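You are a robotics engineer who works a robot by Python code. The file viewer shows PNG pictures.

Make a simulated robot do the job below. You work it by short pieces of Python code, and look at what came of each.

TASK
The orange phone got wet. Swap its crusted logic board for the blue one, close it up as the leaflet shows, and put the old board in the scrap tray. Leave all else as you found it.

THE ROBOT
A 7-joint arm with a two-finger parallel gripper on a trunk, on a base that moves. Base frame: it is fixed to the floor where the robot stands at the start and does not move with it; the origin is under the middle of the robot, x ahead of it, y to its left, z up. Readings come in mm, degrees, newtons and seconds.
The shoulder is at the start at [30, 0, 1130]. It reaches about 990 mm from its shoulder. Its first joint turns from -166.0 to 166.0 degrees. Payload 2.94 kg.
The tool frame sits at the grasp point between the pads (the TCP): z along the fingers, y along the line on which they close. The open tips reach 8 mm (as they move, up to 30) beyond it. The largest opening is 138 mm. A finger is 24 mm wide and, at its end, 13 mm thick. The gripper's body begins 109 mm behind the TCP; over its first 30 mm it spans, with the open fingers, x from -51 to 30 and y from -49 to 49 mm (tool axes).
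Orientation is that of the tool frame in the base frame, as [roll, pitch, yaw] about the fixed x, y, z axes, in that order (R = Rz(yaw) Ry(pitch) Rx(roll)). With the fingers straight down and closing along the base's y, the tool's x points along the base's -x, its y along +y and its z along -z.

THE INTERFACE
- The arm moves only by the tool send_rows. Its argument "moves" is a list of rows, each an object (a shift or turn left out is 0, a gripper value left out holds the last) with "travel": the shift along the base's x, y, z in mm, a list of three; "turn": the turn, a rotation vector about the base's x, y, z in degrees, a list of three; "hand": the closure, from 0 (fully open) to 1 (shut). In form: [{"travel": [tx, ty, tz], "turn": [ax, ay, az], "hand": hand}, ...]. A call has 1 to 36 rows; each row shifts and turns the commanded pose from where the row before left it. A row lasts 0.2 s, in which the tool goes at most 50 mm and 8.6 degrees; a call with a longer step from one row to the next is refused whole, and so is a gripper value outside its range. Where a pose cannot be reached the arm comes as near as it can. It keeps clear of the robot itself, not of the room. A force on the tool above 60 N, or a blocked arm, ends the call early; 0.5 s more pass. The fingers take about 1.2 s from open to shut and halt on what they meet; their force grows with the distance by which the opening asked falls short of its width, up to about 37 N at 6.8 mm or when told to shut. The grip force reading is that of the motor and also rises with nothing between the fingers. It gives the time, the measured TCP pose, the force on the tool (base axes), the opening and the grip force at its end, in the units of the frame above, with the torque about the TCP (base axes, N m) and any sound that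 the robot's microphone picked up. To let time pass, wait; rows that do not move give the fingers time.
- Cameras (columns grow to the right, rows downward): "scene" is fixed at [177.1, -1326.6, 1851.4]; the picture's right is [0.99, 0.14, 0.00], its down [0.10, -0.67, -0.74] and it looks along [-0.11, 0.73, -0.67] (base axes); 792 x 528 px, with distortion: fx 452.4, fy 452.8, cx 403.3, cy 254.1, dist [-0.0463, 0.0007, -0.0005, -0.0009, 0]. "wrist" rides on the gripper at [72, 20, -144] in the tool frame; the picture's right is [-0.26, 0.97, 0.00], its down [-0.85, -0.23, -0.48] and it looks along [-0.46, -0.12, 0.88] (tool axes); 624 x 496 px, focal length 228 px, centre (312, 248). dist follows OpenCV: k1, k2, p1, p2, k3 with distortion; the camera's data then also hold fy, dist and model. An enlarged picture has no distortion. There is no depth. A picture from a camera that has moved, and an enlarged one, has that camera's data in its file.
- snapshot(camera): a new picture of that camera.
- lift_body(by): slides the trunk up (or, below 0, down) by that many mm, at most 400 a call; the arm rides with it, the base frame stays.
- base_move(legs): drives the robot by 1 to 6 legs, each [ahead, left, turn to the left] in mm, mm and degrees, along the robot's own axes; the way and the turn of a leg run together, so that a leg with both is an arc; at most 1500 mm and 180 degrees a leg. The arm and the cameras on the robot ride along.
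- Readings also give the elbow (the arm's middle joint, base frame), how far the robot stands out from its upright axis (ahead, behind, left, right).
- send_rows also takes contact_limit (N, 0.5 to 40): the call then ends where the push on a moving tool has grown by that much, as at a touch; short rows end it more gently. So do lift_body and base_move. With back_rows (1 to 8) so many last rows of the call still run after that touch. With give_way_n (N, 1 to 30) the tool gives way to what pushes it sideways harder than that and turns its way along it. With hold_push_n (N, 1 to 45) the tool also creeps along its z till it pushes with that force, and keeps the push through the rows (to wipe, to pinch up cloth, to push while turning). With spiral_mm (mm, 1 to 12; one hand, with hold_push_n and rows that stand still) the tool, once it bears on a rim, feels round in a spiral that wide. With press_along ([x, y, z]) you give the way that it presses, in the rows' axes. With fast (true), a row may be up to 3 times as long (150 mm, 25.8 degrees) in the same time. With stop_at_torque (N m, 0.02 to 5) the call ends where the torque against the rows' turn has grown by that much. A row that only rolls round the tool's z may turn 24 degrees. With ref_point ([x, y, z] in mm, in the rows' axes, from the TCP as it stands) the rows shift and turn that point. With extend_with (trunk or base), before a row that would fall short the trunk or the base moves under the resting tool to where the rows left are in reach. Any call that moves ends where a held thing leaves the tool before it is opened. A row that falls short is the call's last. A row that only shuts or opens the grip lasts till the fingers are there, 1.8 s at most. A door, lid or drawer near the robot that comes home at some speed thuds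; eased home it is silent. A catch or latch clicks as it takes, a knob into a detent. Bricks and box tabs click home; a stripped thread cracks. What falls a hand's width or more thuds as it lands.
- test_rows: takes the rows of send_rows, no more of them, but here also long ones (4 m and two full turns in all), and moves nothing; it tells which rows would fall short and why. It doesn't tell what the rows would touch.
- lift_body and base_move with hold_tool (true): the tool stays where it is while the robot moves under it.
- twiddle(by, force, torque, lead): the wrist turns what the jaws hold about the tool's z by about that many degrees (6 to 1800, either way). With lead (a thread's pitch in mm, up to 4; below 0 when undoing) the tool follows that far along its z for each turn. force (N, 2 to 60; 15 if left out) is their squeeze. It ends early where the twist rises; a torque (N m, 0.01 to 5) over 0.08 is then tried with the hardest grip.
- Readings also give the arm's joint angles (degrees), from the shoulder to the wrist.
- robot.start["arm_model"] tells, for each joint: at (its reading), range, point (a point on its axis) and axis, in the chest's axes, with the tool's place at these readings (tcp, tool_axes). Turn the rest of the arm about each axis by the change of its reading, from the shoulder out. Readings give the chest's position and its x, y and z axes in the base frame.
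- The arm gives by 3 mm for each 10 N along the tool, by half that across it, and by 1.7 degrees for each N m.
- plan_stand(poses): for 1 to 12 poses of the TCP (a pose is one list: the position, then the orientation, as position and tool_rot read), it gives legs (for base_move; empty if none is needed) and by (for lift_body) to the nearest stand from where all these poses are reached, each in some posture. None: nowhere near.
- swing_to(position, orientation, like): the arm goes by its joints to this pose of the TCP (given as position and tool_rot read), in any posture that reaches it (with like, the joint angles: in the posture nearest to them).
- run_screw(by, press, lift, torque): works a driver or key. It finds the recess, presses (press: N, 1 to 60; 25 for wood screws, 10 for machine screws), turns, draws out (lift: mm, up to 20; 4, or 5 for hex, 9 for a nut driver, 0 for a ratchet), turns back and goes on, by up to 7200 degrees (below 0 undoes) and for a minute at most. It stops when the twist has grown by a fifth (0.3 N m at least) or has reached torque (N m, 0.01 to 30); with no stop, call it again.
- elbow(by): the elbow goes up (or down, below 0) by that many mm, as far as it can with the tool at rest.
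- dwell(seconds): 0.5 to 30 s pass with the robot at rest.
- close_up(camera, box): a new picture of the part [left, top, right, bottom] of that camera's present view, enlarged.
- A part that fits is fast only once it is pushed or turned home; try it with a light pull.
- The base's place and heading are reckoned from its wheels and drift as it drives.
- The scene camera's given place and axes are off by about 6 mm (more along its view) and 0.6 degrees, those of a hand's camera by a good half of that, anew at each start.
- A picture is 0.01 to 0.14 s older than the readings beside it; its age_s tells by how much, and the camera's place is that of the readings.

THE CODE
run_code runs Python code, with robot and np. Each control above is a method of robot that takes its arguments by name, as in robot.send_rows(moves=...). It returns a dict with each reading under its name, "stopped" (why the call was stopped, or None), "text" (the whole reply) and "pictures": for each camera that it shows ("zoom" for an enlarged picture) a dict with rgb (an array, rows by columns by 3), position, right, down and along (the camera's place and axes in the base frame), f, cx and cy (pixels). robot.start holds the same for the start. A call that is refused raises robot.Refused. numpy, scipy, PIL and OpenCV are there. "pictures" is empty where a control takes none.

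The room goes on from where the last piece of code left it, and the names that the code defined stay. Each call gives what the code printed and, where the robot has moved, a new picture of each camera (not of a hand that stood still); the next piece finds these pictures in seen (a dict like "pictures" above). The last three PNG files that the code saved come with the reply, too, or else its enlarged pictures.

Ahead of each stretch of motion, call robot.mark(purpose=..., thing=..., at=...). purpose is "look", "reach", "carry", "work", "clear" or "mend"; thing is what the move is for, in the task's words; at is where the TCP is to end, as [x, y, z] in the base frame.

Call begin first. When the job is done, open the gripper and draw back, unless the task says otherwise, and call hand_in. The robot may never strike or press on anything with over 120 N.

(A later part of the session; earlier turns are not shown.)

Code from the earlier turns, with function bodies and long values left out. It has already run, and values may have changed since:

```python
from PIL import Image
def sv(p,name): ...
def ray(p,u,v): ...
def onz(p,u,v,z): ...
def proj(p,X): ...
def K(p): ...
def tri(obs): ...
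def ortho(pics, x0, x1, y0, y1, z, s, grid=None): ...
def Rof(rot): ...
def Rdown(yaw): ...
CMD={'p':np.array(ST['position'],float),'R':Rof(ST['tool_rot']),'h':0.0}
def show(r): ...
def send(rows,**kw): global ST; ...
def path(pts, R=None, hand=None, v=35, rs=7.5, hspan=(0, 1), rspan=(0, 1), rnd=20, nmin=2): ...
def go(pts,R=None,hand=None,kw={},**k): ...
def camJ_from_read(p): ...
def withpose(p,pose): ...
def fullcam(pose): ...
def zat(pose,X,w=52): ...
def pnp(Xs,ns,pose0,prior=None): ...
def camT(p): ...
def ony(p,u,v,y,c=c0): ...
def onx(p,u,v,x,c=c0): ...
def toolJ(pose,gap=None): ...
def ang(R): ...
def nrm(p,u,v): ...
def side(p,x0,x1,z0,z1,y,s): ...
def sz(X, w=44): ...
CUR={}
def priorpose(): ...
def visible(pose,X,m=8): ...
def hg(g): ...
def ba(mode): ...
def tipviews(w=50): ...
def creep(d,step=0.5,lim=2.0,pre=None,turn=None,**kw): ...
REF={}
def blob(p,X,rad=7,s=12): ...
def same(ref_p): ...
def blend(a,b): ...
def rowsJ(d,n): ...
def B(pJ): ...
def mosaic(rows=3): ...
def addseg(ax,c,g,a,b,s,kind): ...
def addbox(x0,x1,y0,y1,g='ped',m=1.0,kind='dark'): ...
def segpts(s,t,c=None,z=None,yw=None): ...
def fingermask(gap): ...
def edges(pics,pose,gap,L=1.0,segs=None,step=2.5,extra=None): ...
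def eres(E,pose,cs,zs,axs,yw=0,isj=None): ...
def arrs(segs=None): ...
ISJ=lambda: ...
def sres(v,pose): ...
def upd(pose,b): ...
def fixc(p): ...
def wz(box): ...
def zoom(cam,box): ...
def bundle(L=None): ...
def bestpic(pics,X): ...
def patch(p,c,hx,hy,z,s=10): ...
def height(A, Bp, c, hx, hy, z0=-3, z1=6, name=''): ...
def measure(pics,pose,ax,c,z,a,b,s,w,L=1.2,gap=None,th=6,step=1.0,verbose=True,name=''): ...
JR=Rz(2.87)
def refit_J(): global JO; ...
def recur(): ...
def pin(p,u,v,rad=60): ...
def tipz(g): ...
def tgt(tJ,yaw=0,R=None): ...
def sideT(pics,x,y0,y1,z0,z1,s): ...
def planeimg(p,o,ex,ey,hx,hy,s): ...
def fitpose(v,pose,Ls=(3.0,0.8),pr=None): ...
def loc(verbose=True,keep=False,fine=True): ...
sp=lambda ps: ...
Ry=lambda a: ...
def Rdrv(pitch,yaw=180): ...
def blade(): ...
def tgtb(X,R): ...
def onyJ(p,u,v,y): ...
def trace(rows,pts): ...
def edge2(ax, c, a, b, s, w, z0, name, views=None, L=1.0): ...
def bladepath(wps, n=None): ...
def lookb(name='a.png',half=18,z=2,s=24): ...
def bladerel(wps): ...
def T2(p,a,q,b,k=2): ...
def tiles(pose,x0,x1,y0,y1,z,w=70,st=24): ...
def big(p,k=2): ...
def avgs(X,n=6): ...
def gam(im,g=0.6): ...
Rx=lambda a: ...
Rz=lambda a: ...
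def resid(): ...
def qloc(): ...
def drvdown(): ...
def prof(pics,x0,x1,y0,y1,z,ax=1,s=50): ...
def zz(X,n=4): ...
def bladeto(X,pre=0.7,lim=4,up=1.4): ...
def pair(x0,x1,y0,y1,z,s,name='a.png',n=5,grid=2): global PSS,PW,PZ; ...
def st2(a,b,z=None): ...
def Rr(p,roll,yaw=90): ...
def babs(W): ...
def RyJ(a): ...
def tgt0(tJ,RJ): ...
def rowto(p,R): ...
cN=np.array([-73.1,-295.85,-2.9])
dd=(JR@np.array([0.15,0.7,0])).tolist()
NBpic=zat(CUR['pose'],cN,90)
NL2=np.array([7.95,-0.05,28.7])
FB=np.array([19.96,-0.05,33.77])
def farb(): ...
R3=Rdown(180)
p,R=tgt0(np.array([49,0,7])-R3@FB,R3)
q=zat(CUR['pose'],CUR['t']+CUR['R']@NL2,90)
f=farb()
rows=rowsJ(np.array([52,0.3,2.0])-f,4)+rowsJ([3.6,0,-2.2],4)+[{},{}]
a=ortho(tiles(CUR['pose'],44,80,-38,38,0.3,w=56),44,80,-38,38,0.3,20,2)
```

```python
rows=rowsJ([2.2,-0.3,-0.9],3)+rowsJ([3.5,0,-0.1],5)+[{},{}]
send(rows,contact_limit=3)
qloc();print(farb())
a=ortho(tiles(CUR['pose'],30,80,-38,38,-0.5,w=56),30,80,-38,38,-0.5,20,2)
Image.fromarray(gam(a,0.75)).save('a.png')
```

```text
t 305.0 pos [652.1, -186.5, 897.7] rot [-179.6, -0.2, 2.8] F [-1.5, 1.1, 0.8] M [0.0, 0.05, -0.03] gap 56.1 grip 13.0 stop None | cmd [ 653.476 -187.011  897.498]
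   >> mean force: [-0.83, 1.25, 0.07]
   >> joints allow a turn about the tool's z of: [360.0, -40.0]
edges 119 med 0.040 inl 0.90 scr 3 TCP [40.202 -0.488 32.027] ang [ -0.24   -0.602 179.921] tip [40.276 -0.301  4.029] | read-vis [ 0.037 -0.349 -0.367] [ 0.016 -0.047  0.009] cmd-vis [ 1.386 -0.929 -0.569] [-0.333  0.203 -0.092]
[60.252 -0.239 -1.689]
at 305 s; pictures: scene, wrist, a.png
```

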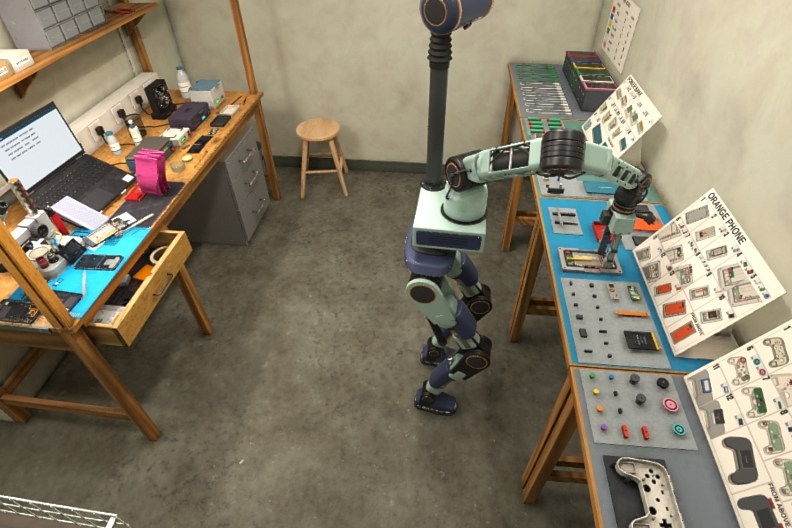

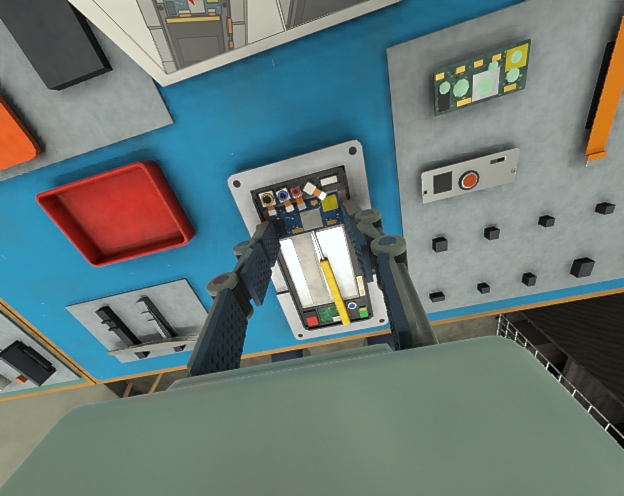

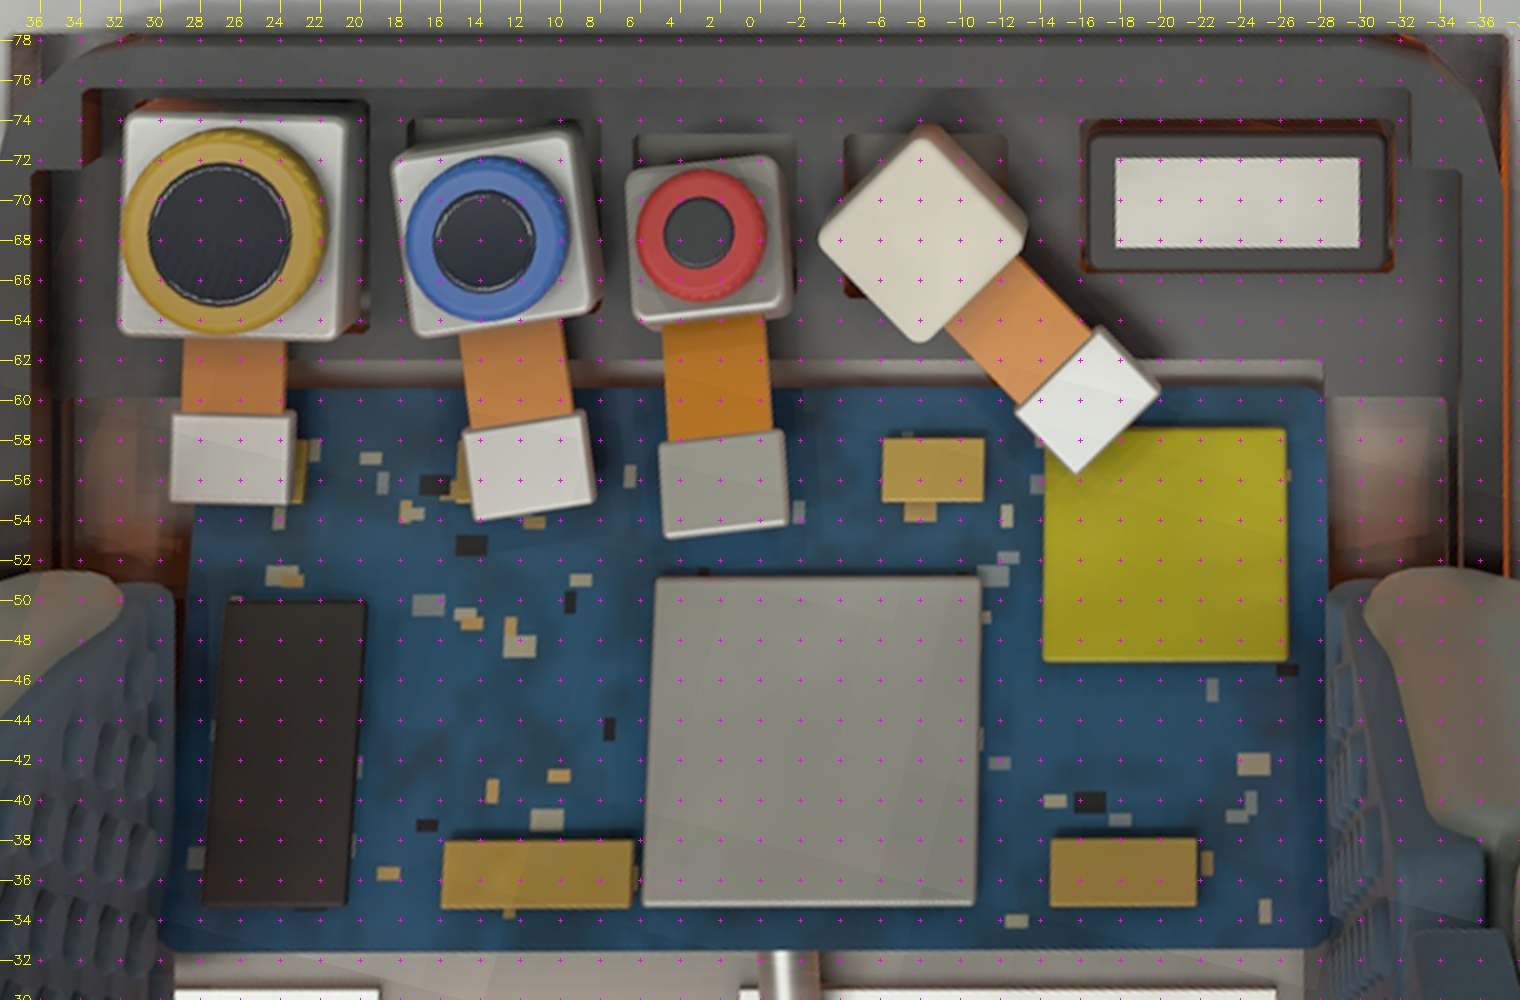

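```python
rows=rowsJ([0.2,0.7,0.05],1)+rowsJ([0.8,0,0],2)+[{},{}]
send(rows,contact_limit=4)
qloc();print(farb())
a=ortho(tiles(CUR['pose'],48,80,-38,38,-0.5,w=56),48,80,-38,38,-0.5,20,2)
Image.fromarray(gam(a,0.75)).save('a.png')
```

```text
t 306.3 pos [655.2, -185.8, 897.3] rot [-179.6, -0.1, 2.8] F [-1.2, -0.3, 0.4] M [-0.02, 0.07, -0.03] gap 56.1 grip 12.8 stop None | cmd [ 654.439 -186.262  897.548]
   >> mean force: [-0.05, -0.09, 0.38]
   >> joints allow a turn about the tool's z of: [360.0, -40.0]
edges 117 med 0.032 inl 0.91 scr 3 TCP [41.546 -0.477 32.085] ang [ -0.16   -0.485 179.903] tip [41.596 -0.326  4.087] | read-vis [ 1.824  0.184 -0.826] [0.091 0.001 0.027] cmd-vis [ 1.041 -0.24  -0.578] [-0.259  0.152 -0.074]
[61.567 -0.279 -1.648]
at 307 s; pictures: scene, wrist, a.png
```

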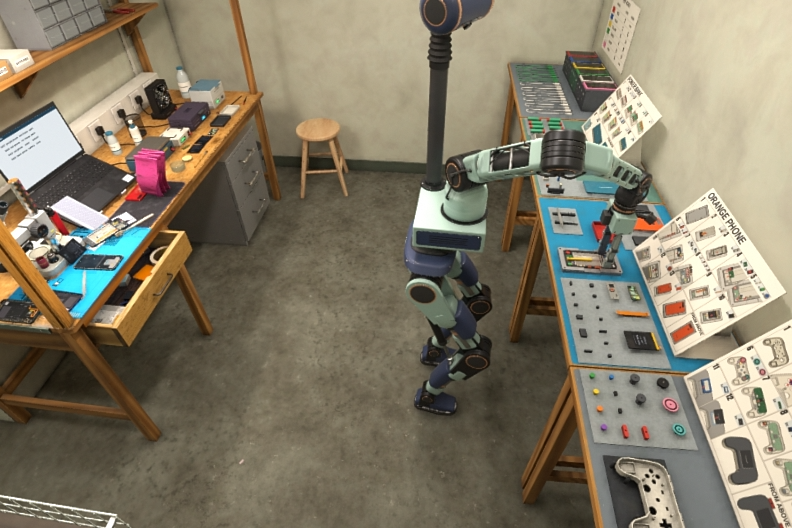

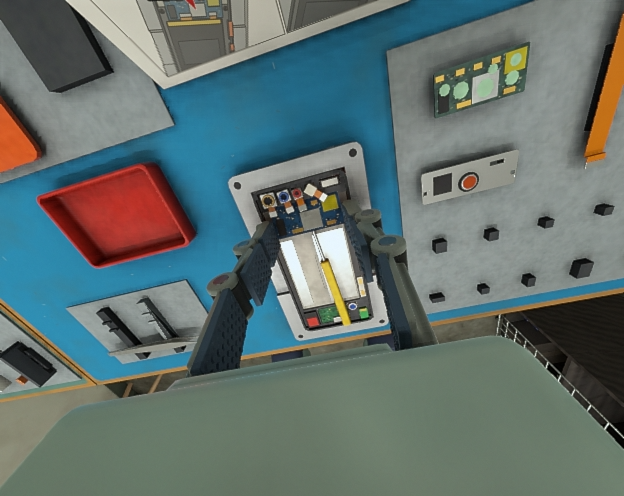

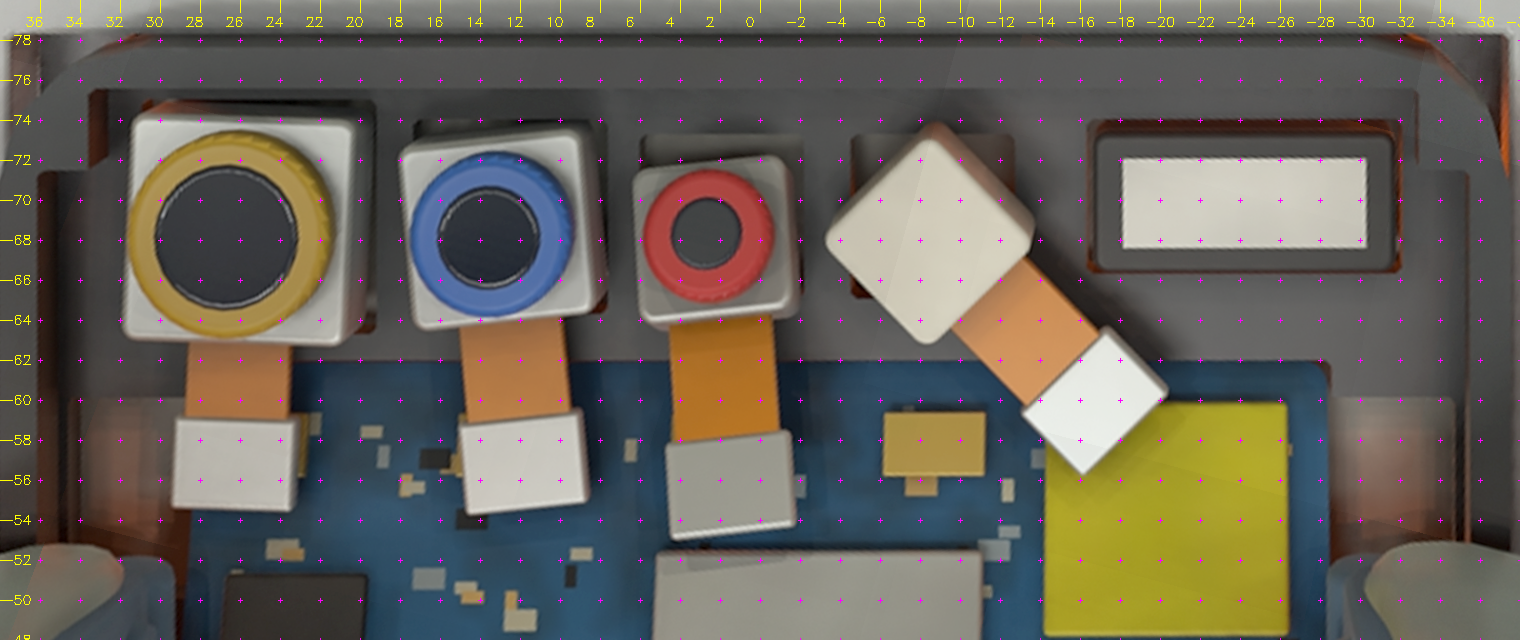

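```python
robot.mark(purpose='clear',thing='blue logic board',at=(CMD['p']+[0,0,14]).tolist())
send([dict(hand=hg(59)),dict(hand=hg(63)),{}])
qloc()
a=ortho(tiles(CUR['pose'],-10,80,-38,38,2,w=64),-10,80,-38,38,2,12,4)
Image.fromarray(gam(a,0.75)).save('a.png');print(REF['driver_bay'])
```

```text
t 307.4 pos [655.5, -185.7, 897.4] rot [-179.7, -0.1, 2.7] F [0.5, -0.1, -0.1] M [-0.01, 0.03, 0.02] gap 62.8 grip 0.0 stop None | cmd [ 654.439 -186.262  897.548]
   >> mean force: [-0.53, -0.24, 0.36]
   >> joints allow a turn about the tool's z of: [360.0, -40.0]
edges 108 med 0.035 inl 0.95 scr 3 TCP [41.8   -0.438 32.119] ang [ -0.135  -0.497 179.877] tip [41.841 -0.286  4.608] | read-vis [ 1.875  0.23  -0.759] [-0.017 -0.014 -0.047] cmd-vis [ 0.788 -0.278 -0.611] [-0.266  0.136 -0.047]
{'t': array([-18.199,  -5.242,  27.26 ]), 'R': array([[ 0.997,  0.075, -0.019],
       [ 0.075, -0.997,  0.   ],
       [-0.019, -0.001, -1.   ]]), 'cmd': array([ 593.449, -195.172,  892.347]), 'cR': array([[ 0.993,  0.12 , -0.018],
       [ 0.12 , -0.993, -0.001],
       [-0.018, -0.001, -1.   ]]), 'BL': array([64.871, -0.142, 23.794]), 'tip': array([46.018, -0.259,  2.246])}
at 307 s; pictures: scene, wrist, a.png
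```

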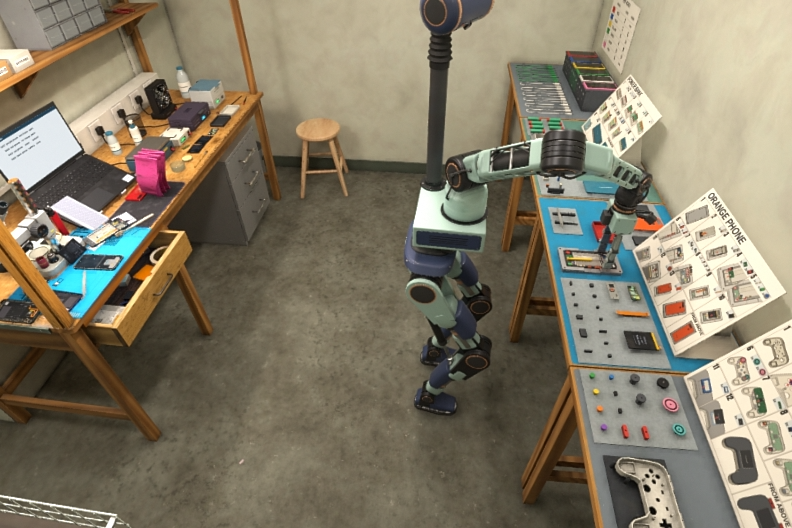

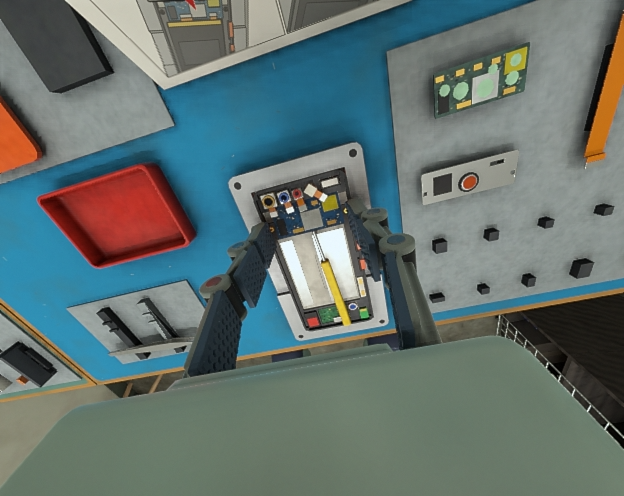

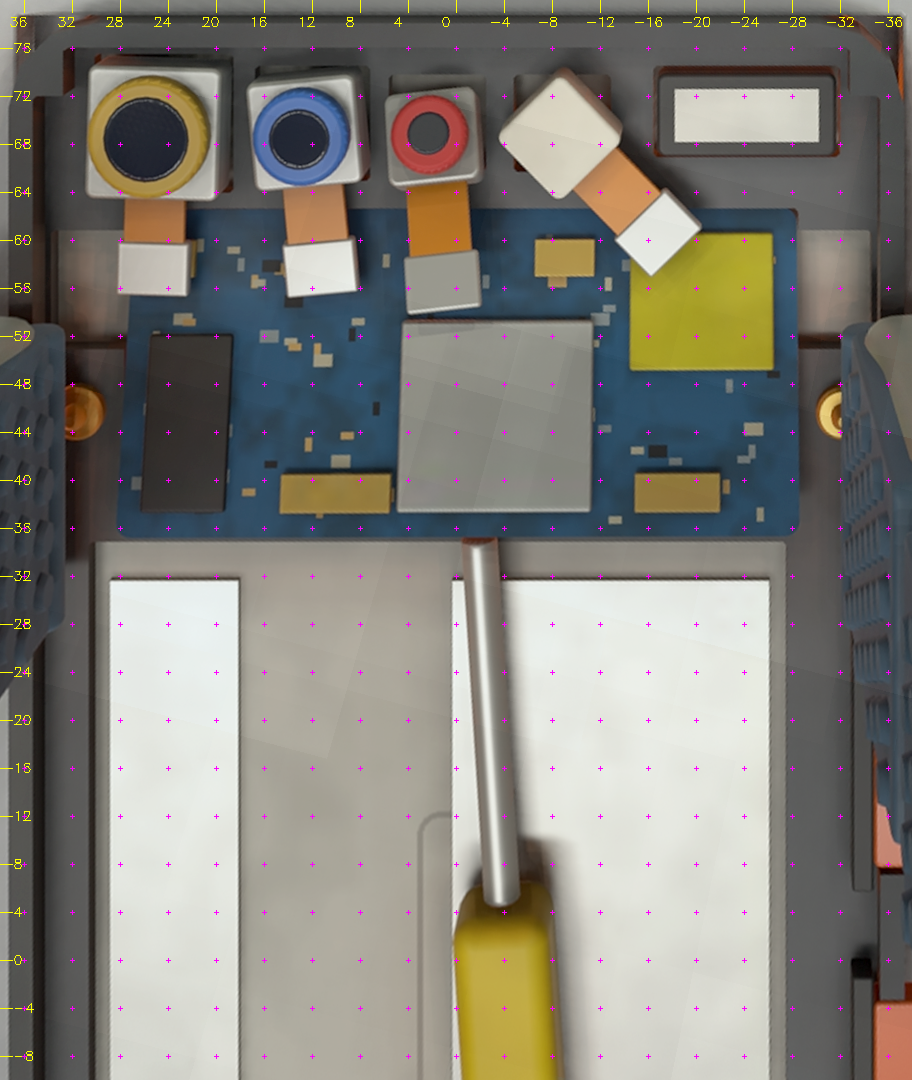

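```python
Rd=Rr(1.0,0,183.5);tD=np.array([-27.3,-5.96,27.4])
p,R=tgt(tD+[0,0,9],R=Rd)
rows=path([CMD['p']+JR@np.array([-6,0,16]),p+JR@np.array([8,0,8]),p],R,hand=hg(18),v=20,rnd=12,hspan=(0.3,0.85),rspan=(0.2,0.9))+[{}]
robot.mark(purpose='reach',thing='flat driver',at=(p-[0,0,9]).tolist())
send(rows)
qloc()
a=ortho(tiles(CUR['pose'],-20,66,-30,30,3,w=64),-20,66,-30,30,3,12,4)
Image.fromarray(gam(a,0.75)).save('a.png');print(CUR['pose'][0])
```

```text
t 309.1 pos [586.7, -194.5, 901.1] rot [-180.0, 1.0, 6.3] F [0.0, 0.6, -0.1] M [0.0, -0.01, -0.02] gap 18.1 grip 0.0 stop None | cmd [ 585.703 -195.237  901.829]
   >> joints allow a turn about the tool's z of: [360.0, -40.0]
edges 169 med 0.028 inl 0.95 scr 2 TCP [-27.383  -4.81   36.037] ang [  -1.478   -0.041 -176.536] tip [-27.841  -4.837   8.646] | read-vis [ 1.903 -0.742 -0.977] [-0.005  0.041 -0.028] cmd-vis [ 0.87  -1.428 -0.248] [ 0.045  0.091 -0.128]
[ 44.627 -21.535 179.645]
at 309 s; pictures: scene, wrist, a.png
```

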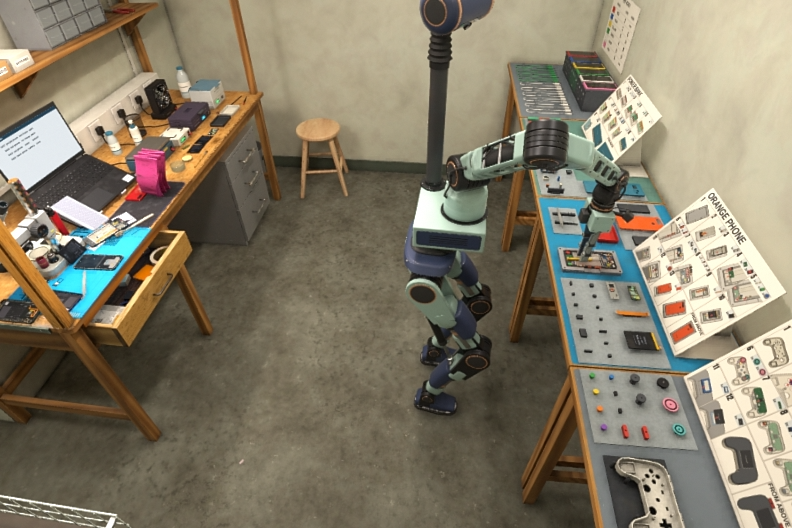

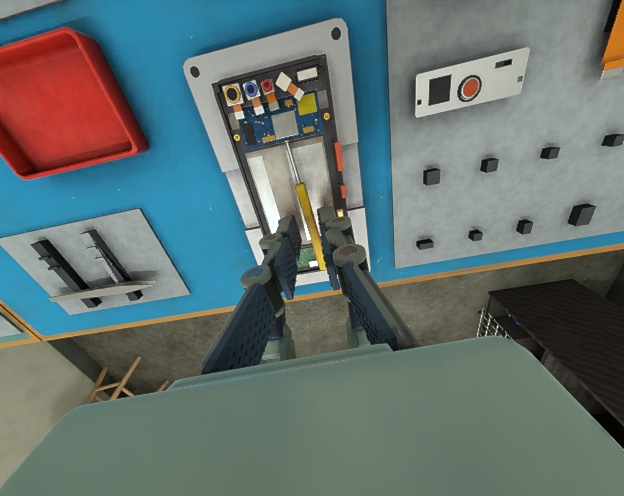

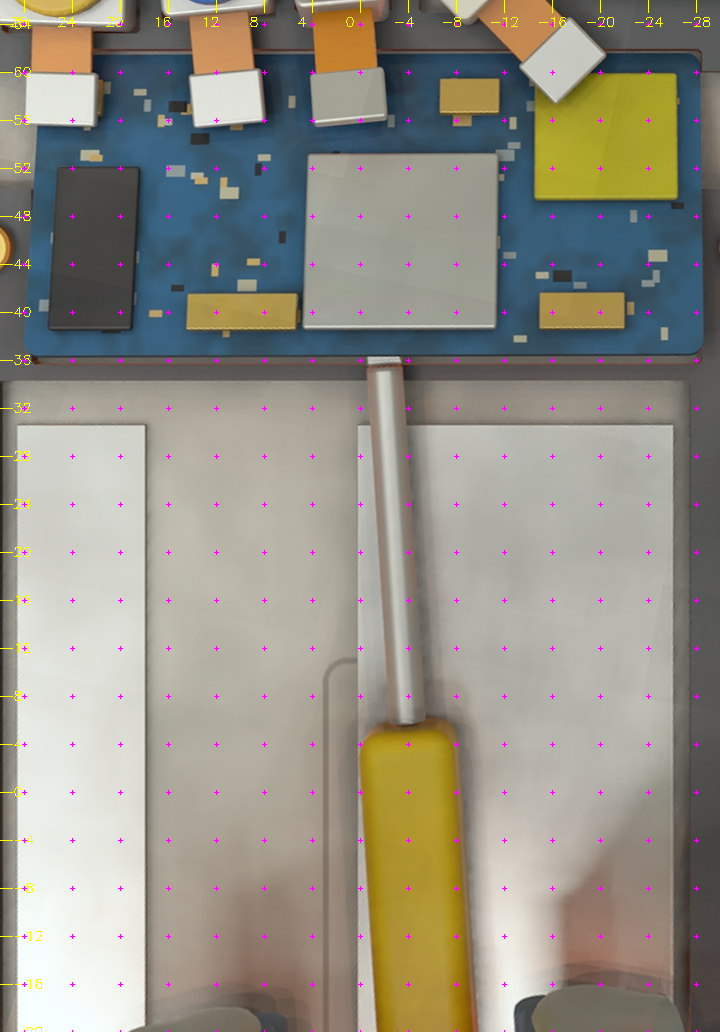

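```python
tD=np.array([-28.6,-5.95,27.5]);d=tD-CUR['t']
send(rowsJ(d,4)+[{},{}],contact_limit=3)
qloc();print(tD-CUR['t'])
```

```text
t 310.5 pos [584.4, -195.7, 892.7] rot [-180.0, 1.0, 6.3] F [0.2, 0.4, 0.4] M [-0.02, -0.02, 0.0] gap 18.1 grip 0.1 stop None | cmd [ 584.544 -196.436  893.292]
   >> mean force: [0.72, 0.14, 0.01]
   >> joints allow a turn about the tool's z of: [360.0, -40.0]
edges 168 med 0.026 inl 0.95 scr 2 TCP [-28.065  -6.276  27.734] ang [  -1.524    0.047 -176.554] tip [-28.538  -6.276   0.343] | read-vis [ 0.228 -0.359 -1.074] [-0.061  0.009 -0.009] cmd-vis [ 0.335 -1.102 -0.482] [-0.011  0.059 -0.109]
[-0.535  0.326 -0.234]
at 311 s; pictures: scene, wrist, 2227_zoom.png, 2228_zoom.png, 2229_zoom.png
```

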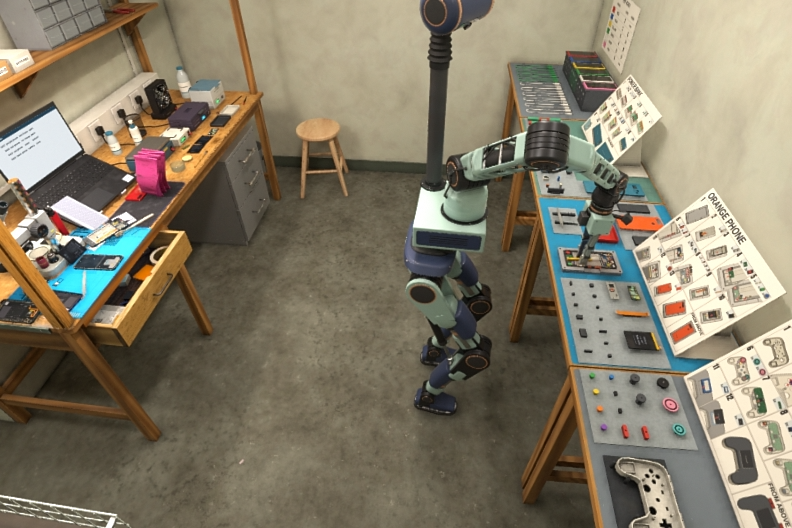

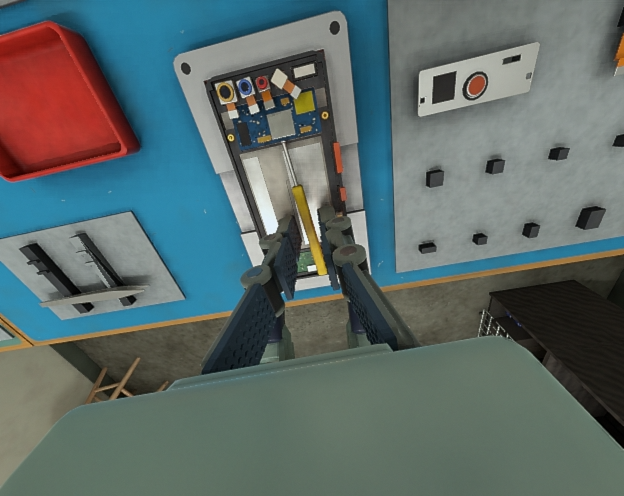

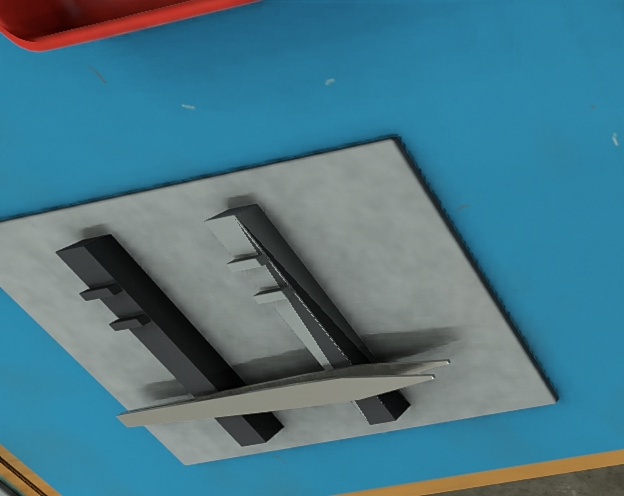

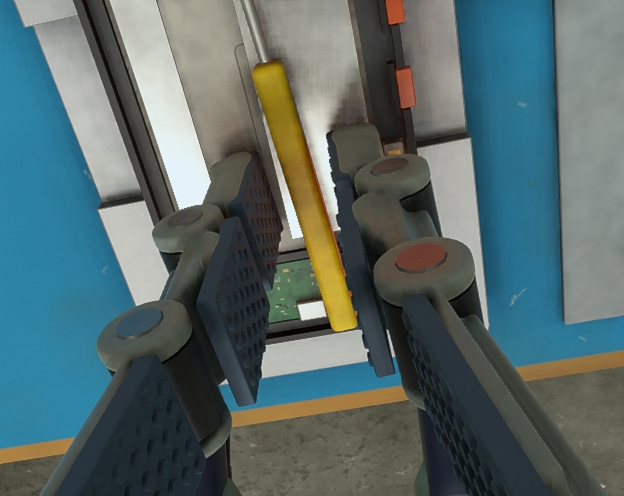

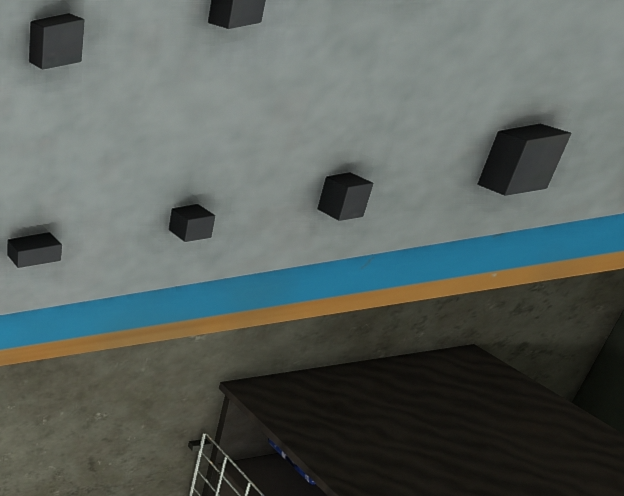

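```python
send([dict(hand=hg(13)),dict(hand=hg(9)),dict(hand=1.0),{},{}])
qloc()
pair(0,66,-32,32,3,13)
```

```text
t 312.3 pos [584.3, -195.7, 892.7] rot [-180.0, 1.0, 6.3] F [-0.3, 0.2, 0.1] M [-0.01, 0.04, 0.01] gap 7.8 grip 36.7 stop None | cmd [ 584.544 -196.436  893.292]
   >> mean force: [0.09, 0.05, -0.19]
   >> joints allow a turn about the tool's z of: [360.0, -40.0]
edges 173 med 0.031 inl 0.95 scr 3 TCP [-28.084  -6.27   27.701] ang [  -1.545    0.044 -176.557] tip [-28.543  -6.271   1.478] | read-vis [ 0.148 -0.361 -1.042] [-0.059 -0.005 -0.006] cmd-vis [ 0.355 -1.108 -0.45 ] [-0.008  0.045 -0.106]
at 312 s; pictures: scene, wrist, a.png
```

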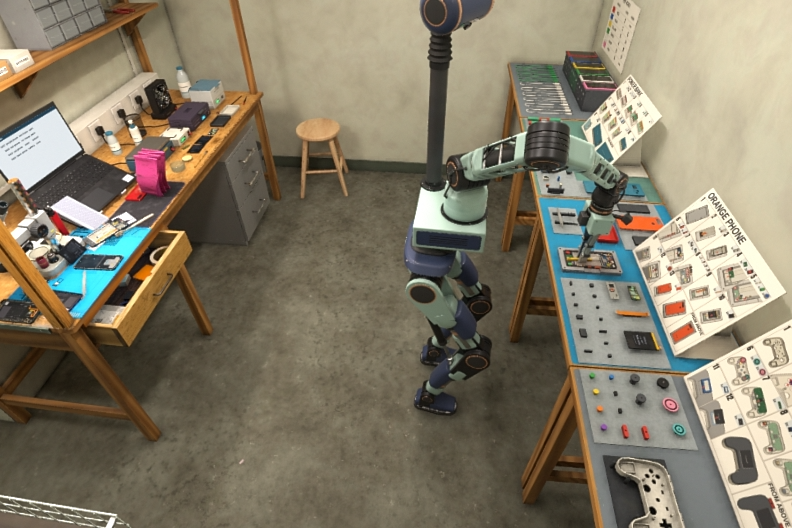

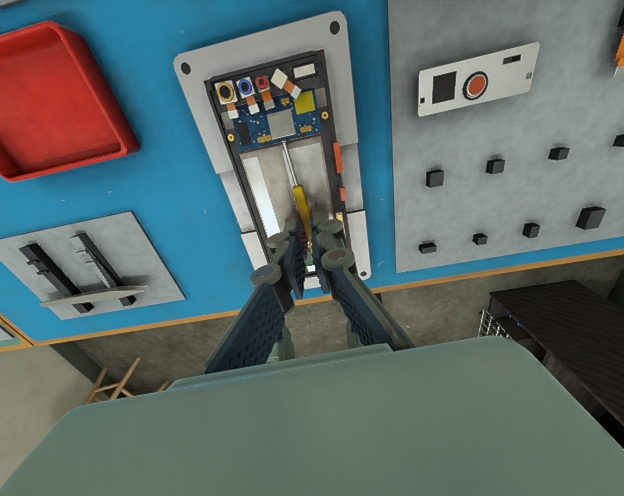

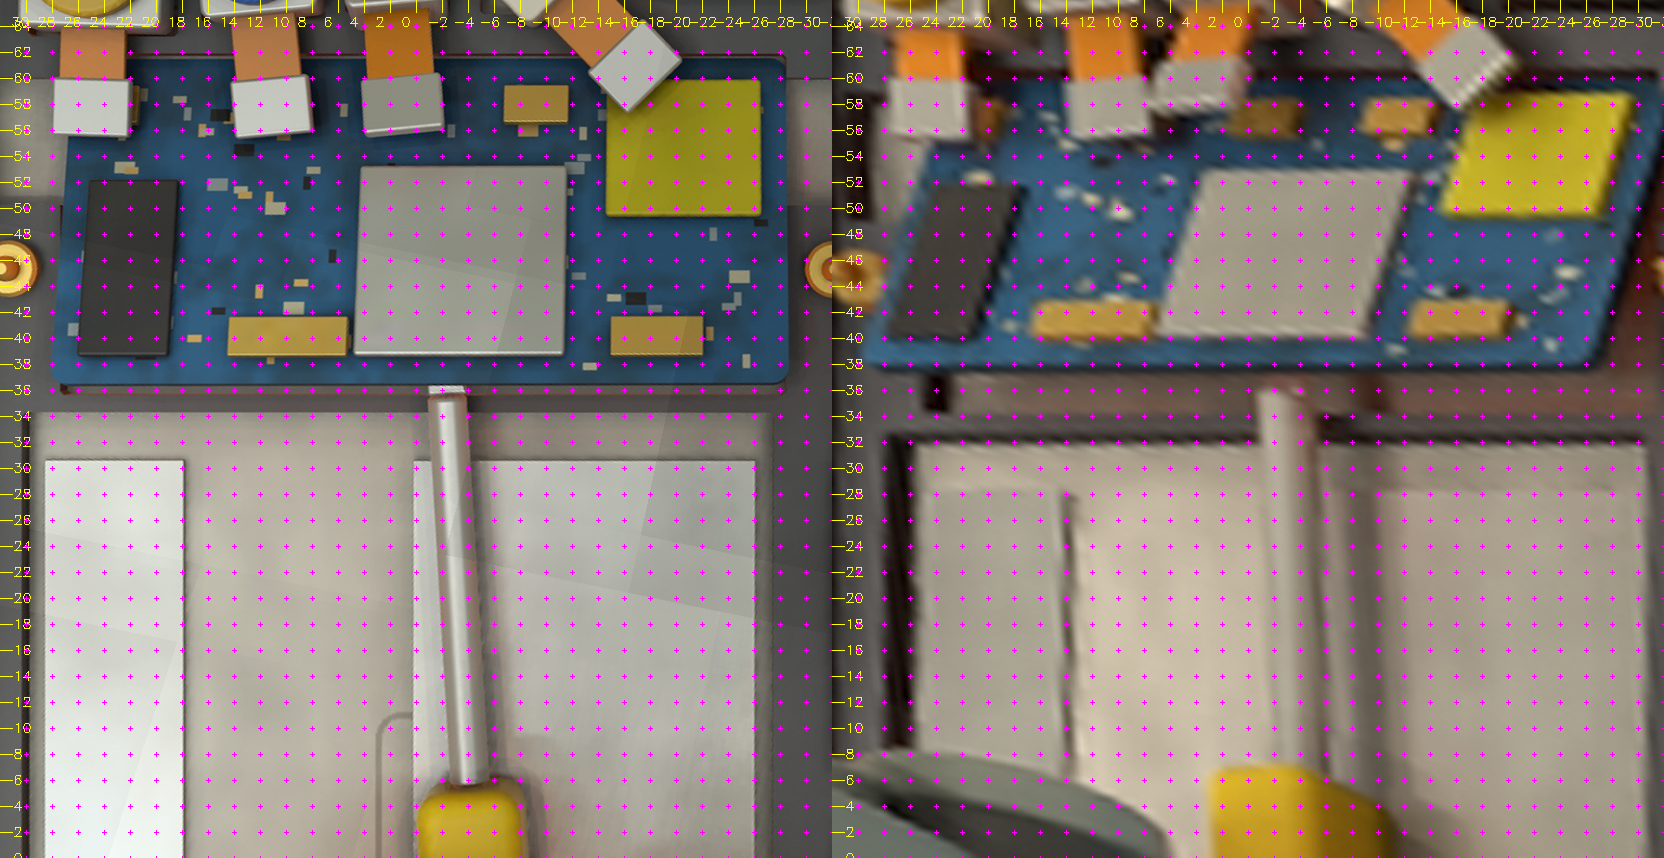

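```python
BL=CUR['R'].T@(np.array([43.7,-1.95,2.25])-CUR['t']);print(BL)
W=[([43.6,-1.9,1.3],Rr(7,0,183),2),([43.2,-1.7,0.2],Rr(17,0,182),3),([40,-1.2,0.1],Rr(22,0,180),3),([36.8,-1,0.2],Rr(25,0,180),3),([33.5,-1,1.8],Rr(27,0,180),2),([33,-1,4],Rr(30,0,180),2)]
rows=babs(W)+[{},{}]
p=CMD['p']+np.sum([m.get('travel',[0,0,0]) for m in rows],0)
print(robot.test_rows(moves=rows)['text'][:200])
robot.mark(purpose='work',thing='blue logic board',at=p.tolist())
send(rows,contact_limit=4)
qloc();print(blade())
pair(24,78,-38,38,0,11.5)
```

```text
[72.348  0.016 24.191]
every row is in reach
t 315.9 pos [595.4, -189.6, 925.6] rot [-179.8, 29.8, 2.8] F [0.5, -0.4, -0.6] M [-0.02, -0.03, 0.0] gap 7.8 grip 37.1 stop None | cmd [ 594.831 -190.664  926.701]
   >> mean force: [0.14, -0.05, -0.41]
   >> joints allow a turn about the tool's z of: [360.0, -40.0]
edges 158 med 0.016 inl 0.96 scr 2 TCP [-18.669  -1.276  60.097] ang [ 46.222  -0.28  173.881] tip [-31.692  -1.188  37.332] | read-vis [ 2.124  0.182 -0.538] [ 0.022  0.027 -0.046] cmd-vis [ 1.502 -0.852  0.564] [-0.101  0.278 -0.046]
[32.117 -1.251  3.174]
at 316 s; pictures: scene, wrist, a.png
```

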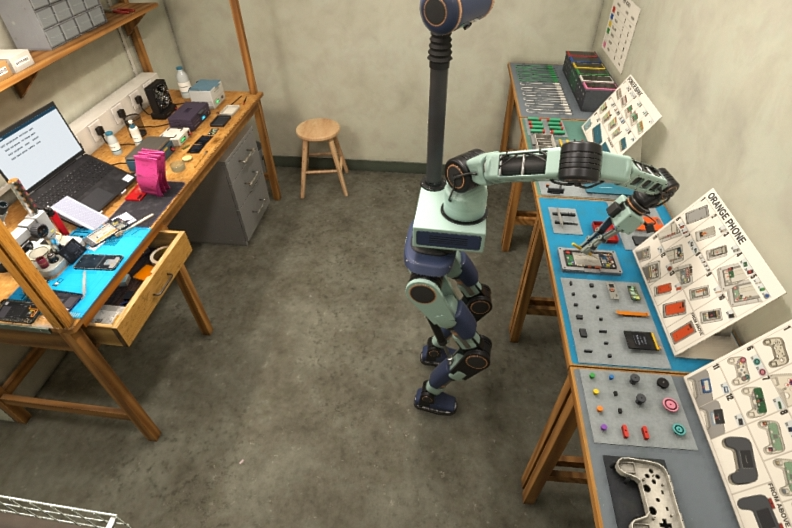

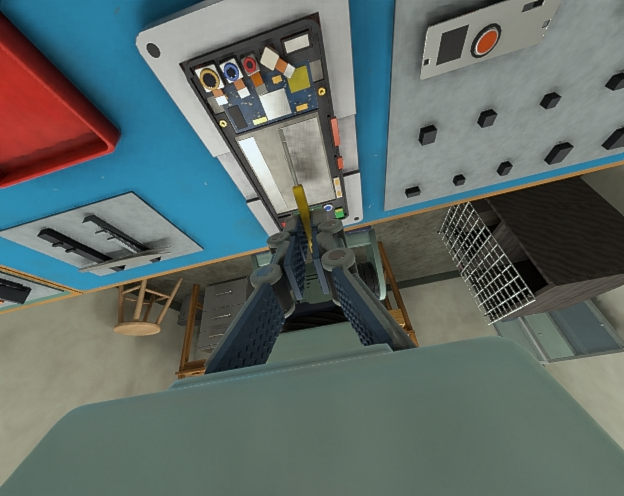

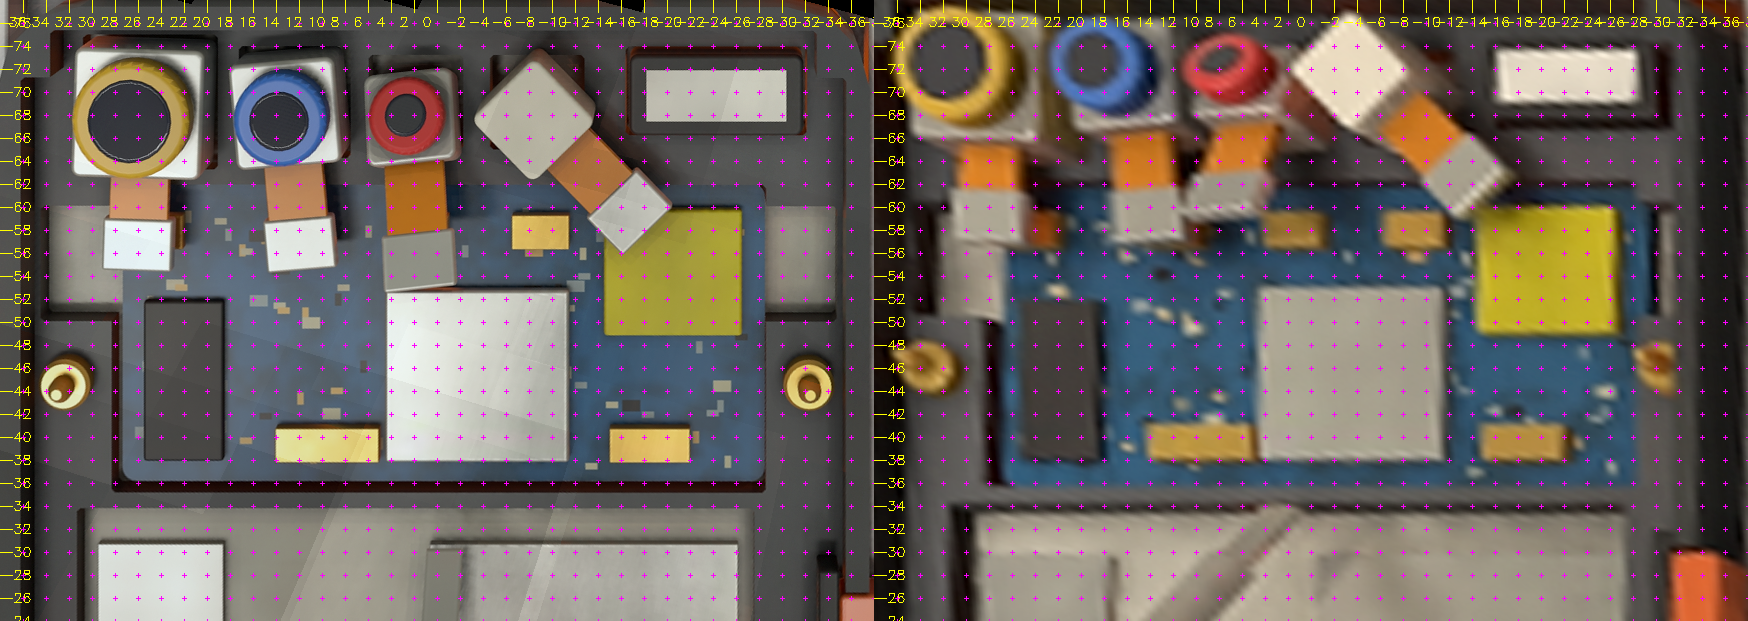

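```python
pair(20,40,-11,9,3.2,40)
print(CUR['pose'][0])
```

```text
[112.594 -22.835 151.713]
at 316 s; pictures: a.png
```

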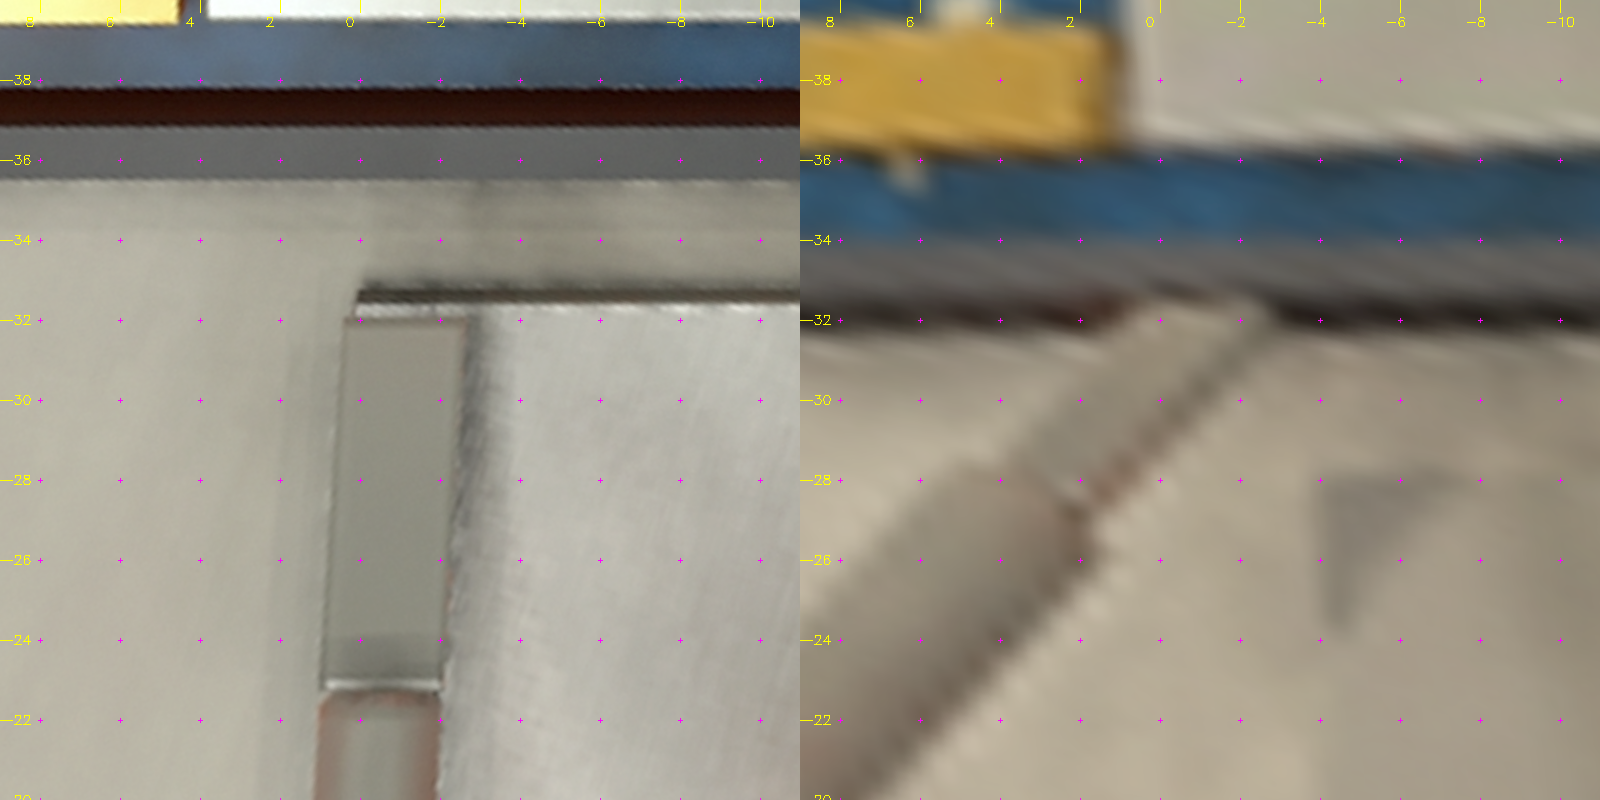

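```python
BL=BL+np.array([0,-0.12,0])
W=[([40,-1.2,4.5],Rr(33,0,180),3),([48.5,-1.0,2.2],Rr(35,0,180),4)]
rows=babs(W)
p=CMD['p']+np.sum([m.get('travel',[0,0,0]) for m in rows],0)
robot.mark(purpose='work',thing='blue logic board',at=(p-[0,0,3]).tolist())
send(rows)
r=send(rowsJ([0,0,-6.5],11)+[{},{}],contact_limit=7)
qloc();print(blade())
pair(30,78,-38,38,0,11.5)
```

```text
t 317.7 pos [616.8, -188.2, 931.3] rot [179.8, 35.0, 2.5] F [0.2, 0.2, -0.3] M [-0.01, 0.03, 0.03] gap 7.8 grip 36.7 stop None | cmd [ 616.356 -189.473  929.911]
   >> joints allow a turn about the tool's z of: [360.0, -30.0]
t 320.6 pos [615.9, -187.9, 927.6] rot [179.8, 34.5, 2.5] F [0.5, 0.0, 0.5] M [0.0, -0.08, 0.03] gap 7.8 grip 37.2 stop stopped in row 12: the force on the tool changed by as much as was asked; the commanded pose now lies on the row's line, as far along as the tool got | cmd [ 615.9 -187.9  927.6]
   >> joints allow a turn about the tool's z of: [360.0, -30.0]
   >> stopped in row 12: the force on the tool changed by as much as was asked; the commanded pose now lies on the row's line, as far along as the tool got
edges 162 med 0.024 inl 0.88 scr 3 TCP [ 3.109 -0.677 61.299] ang [ 53.219   0.215 171.587] tip [-11.733  -0.689  39.675] | read-vis [0.906 0.254 0.261] [0.07  0.037 0.036] cmd-vis [0.906 0.254 0.261] [0.287 0.586 0.122]
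[49.069 -1.057  0.414]
at 321 s; pictures: scene, wrist, a.png
```

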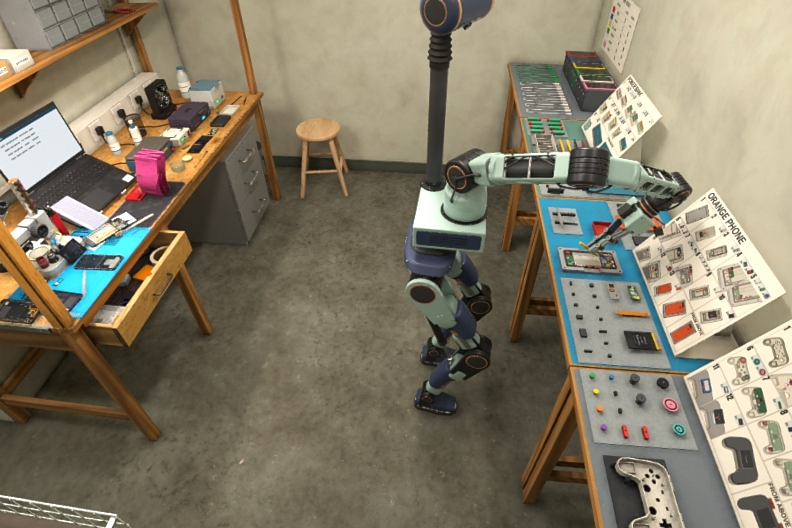

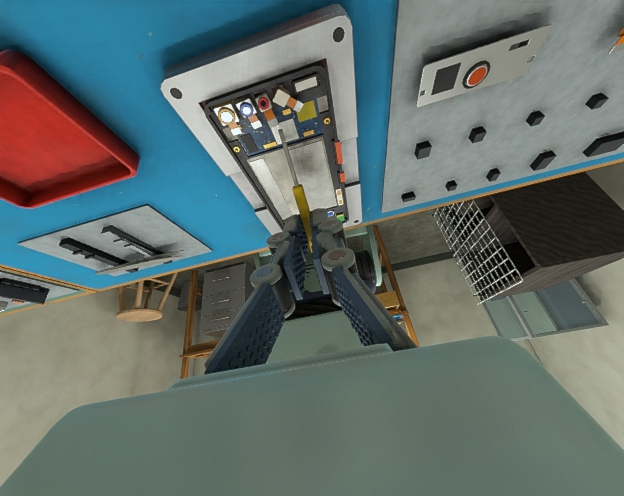

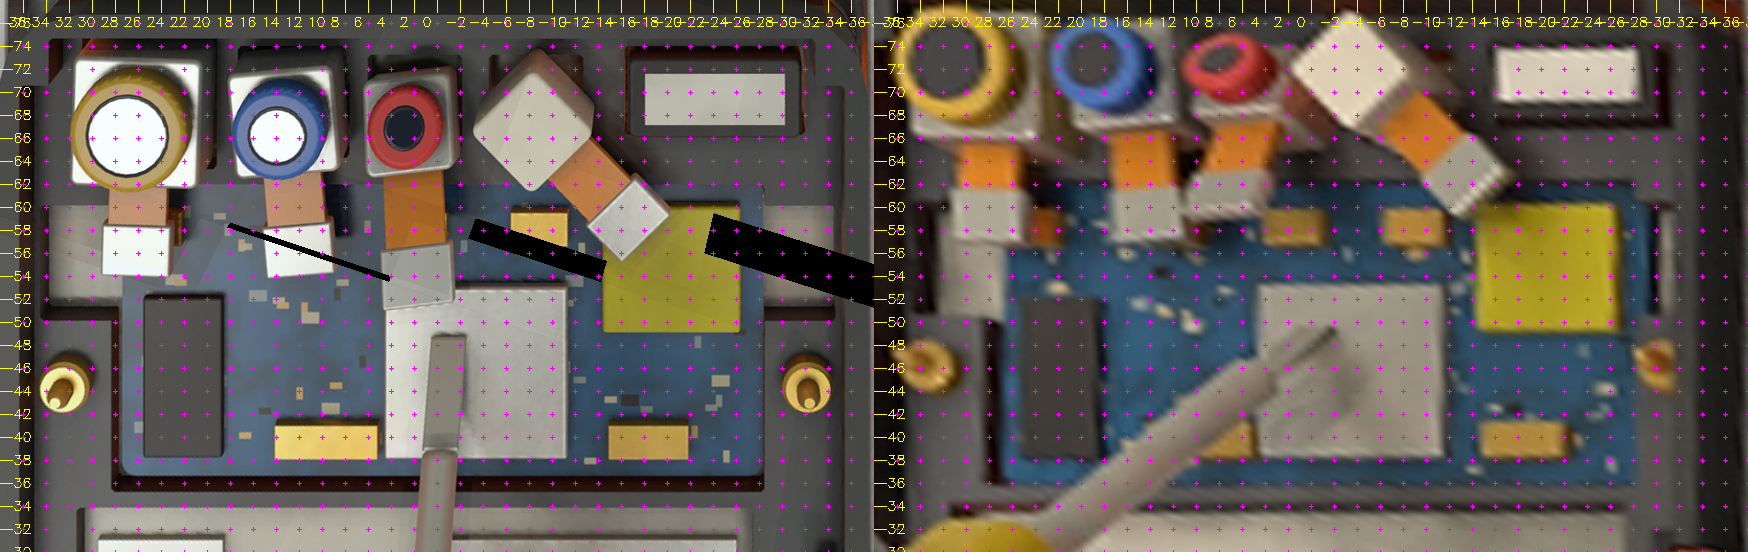

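```python
W=[([49.5,-0.5,6],Rr(35,0,180),2),([55,1.2,10.5],Rr(33,0,180),2),([61.5,2.2,7.6],Rr(30,0,180),3)]
rows=babs(W)+[{},{}]
p=CMD['p']+np.sum([m.get('travel',[0,0,0]) for m in rows],0)
robot.mark(purpose='reach',thing='red camera',at=p.tolist())
send(rows)
qloc();print(blade(),CUR['pose'][0])
pair(50,78,-22,34,4,16)
```

```text
t 322.4 pos [624.4, -184.8, 930.7] rot [179.9, 29.7, 2.6] F [0.3, -0.2, 0.3] M [0.01, 0.03, -0.04] gap 7.8 grip 36.1 stop None | cmd [ 622.984 -184.265  930.602]
   >> mean force: [0.1, 0.49, -0.52]
   >> joints allow a turn about the tool's z of: [360.0, -30.0]
edges 152 med 0.024 inl 0.97 scr 3 TCP [ 9.749  2.104 64.751] ang [ 45.896   0.212 173.833] tip [-3.198  2.069 41.942] | read-vis [ 2.91   0.144 -0.091] [ 0.098  0.12  -0.052] cmd-vis [ 1.522  0.749 -0.189] [ 0.236  0.47  -0.002]
[60.726  1.875  7.999] [140.687 -19.018 156.932]
at 322 s; pictures: scene, wrist, a.png
```

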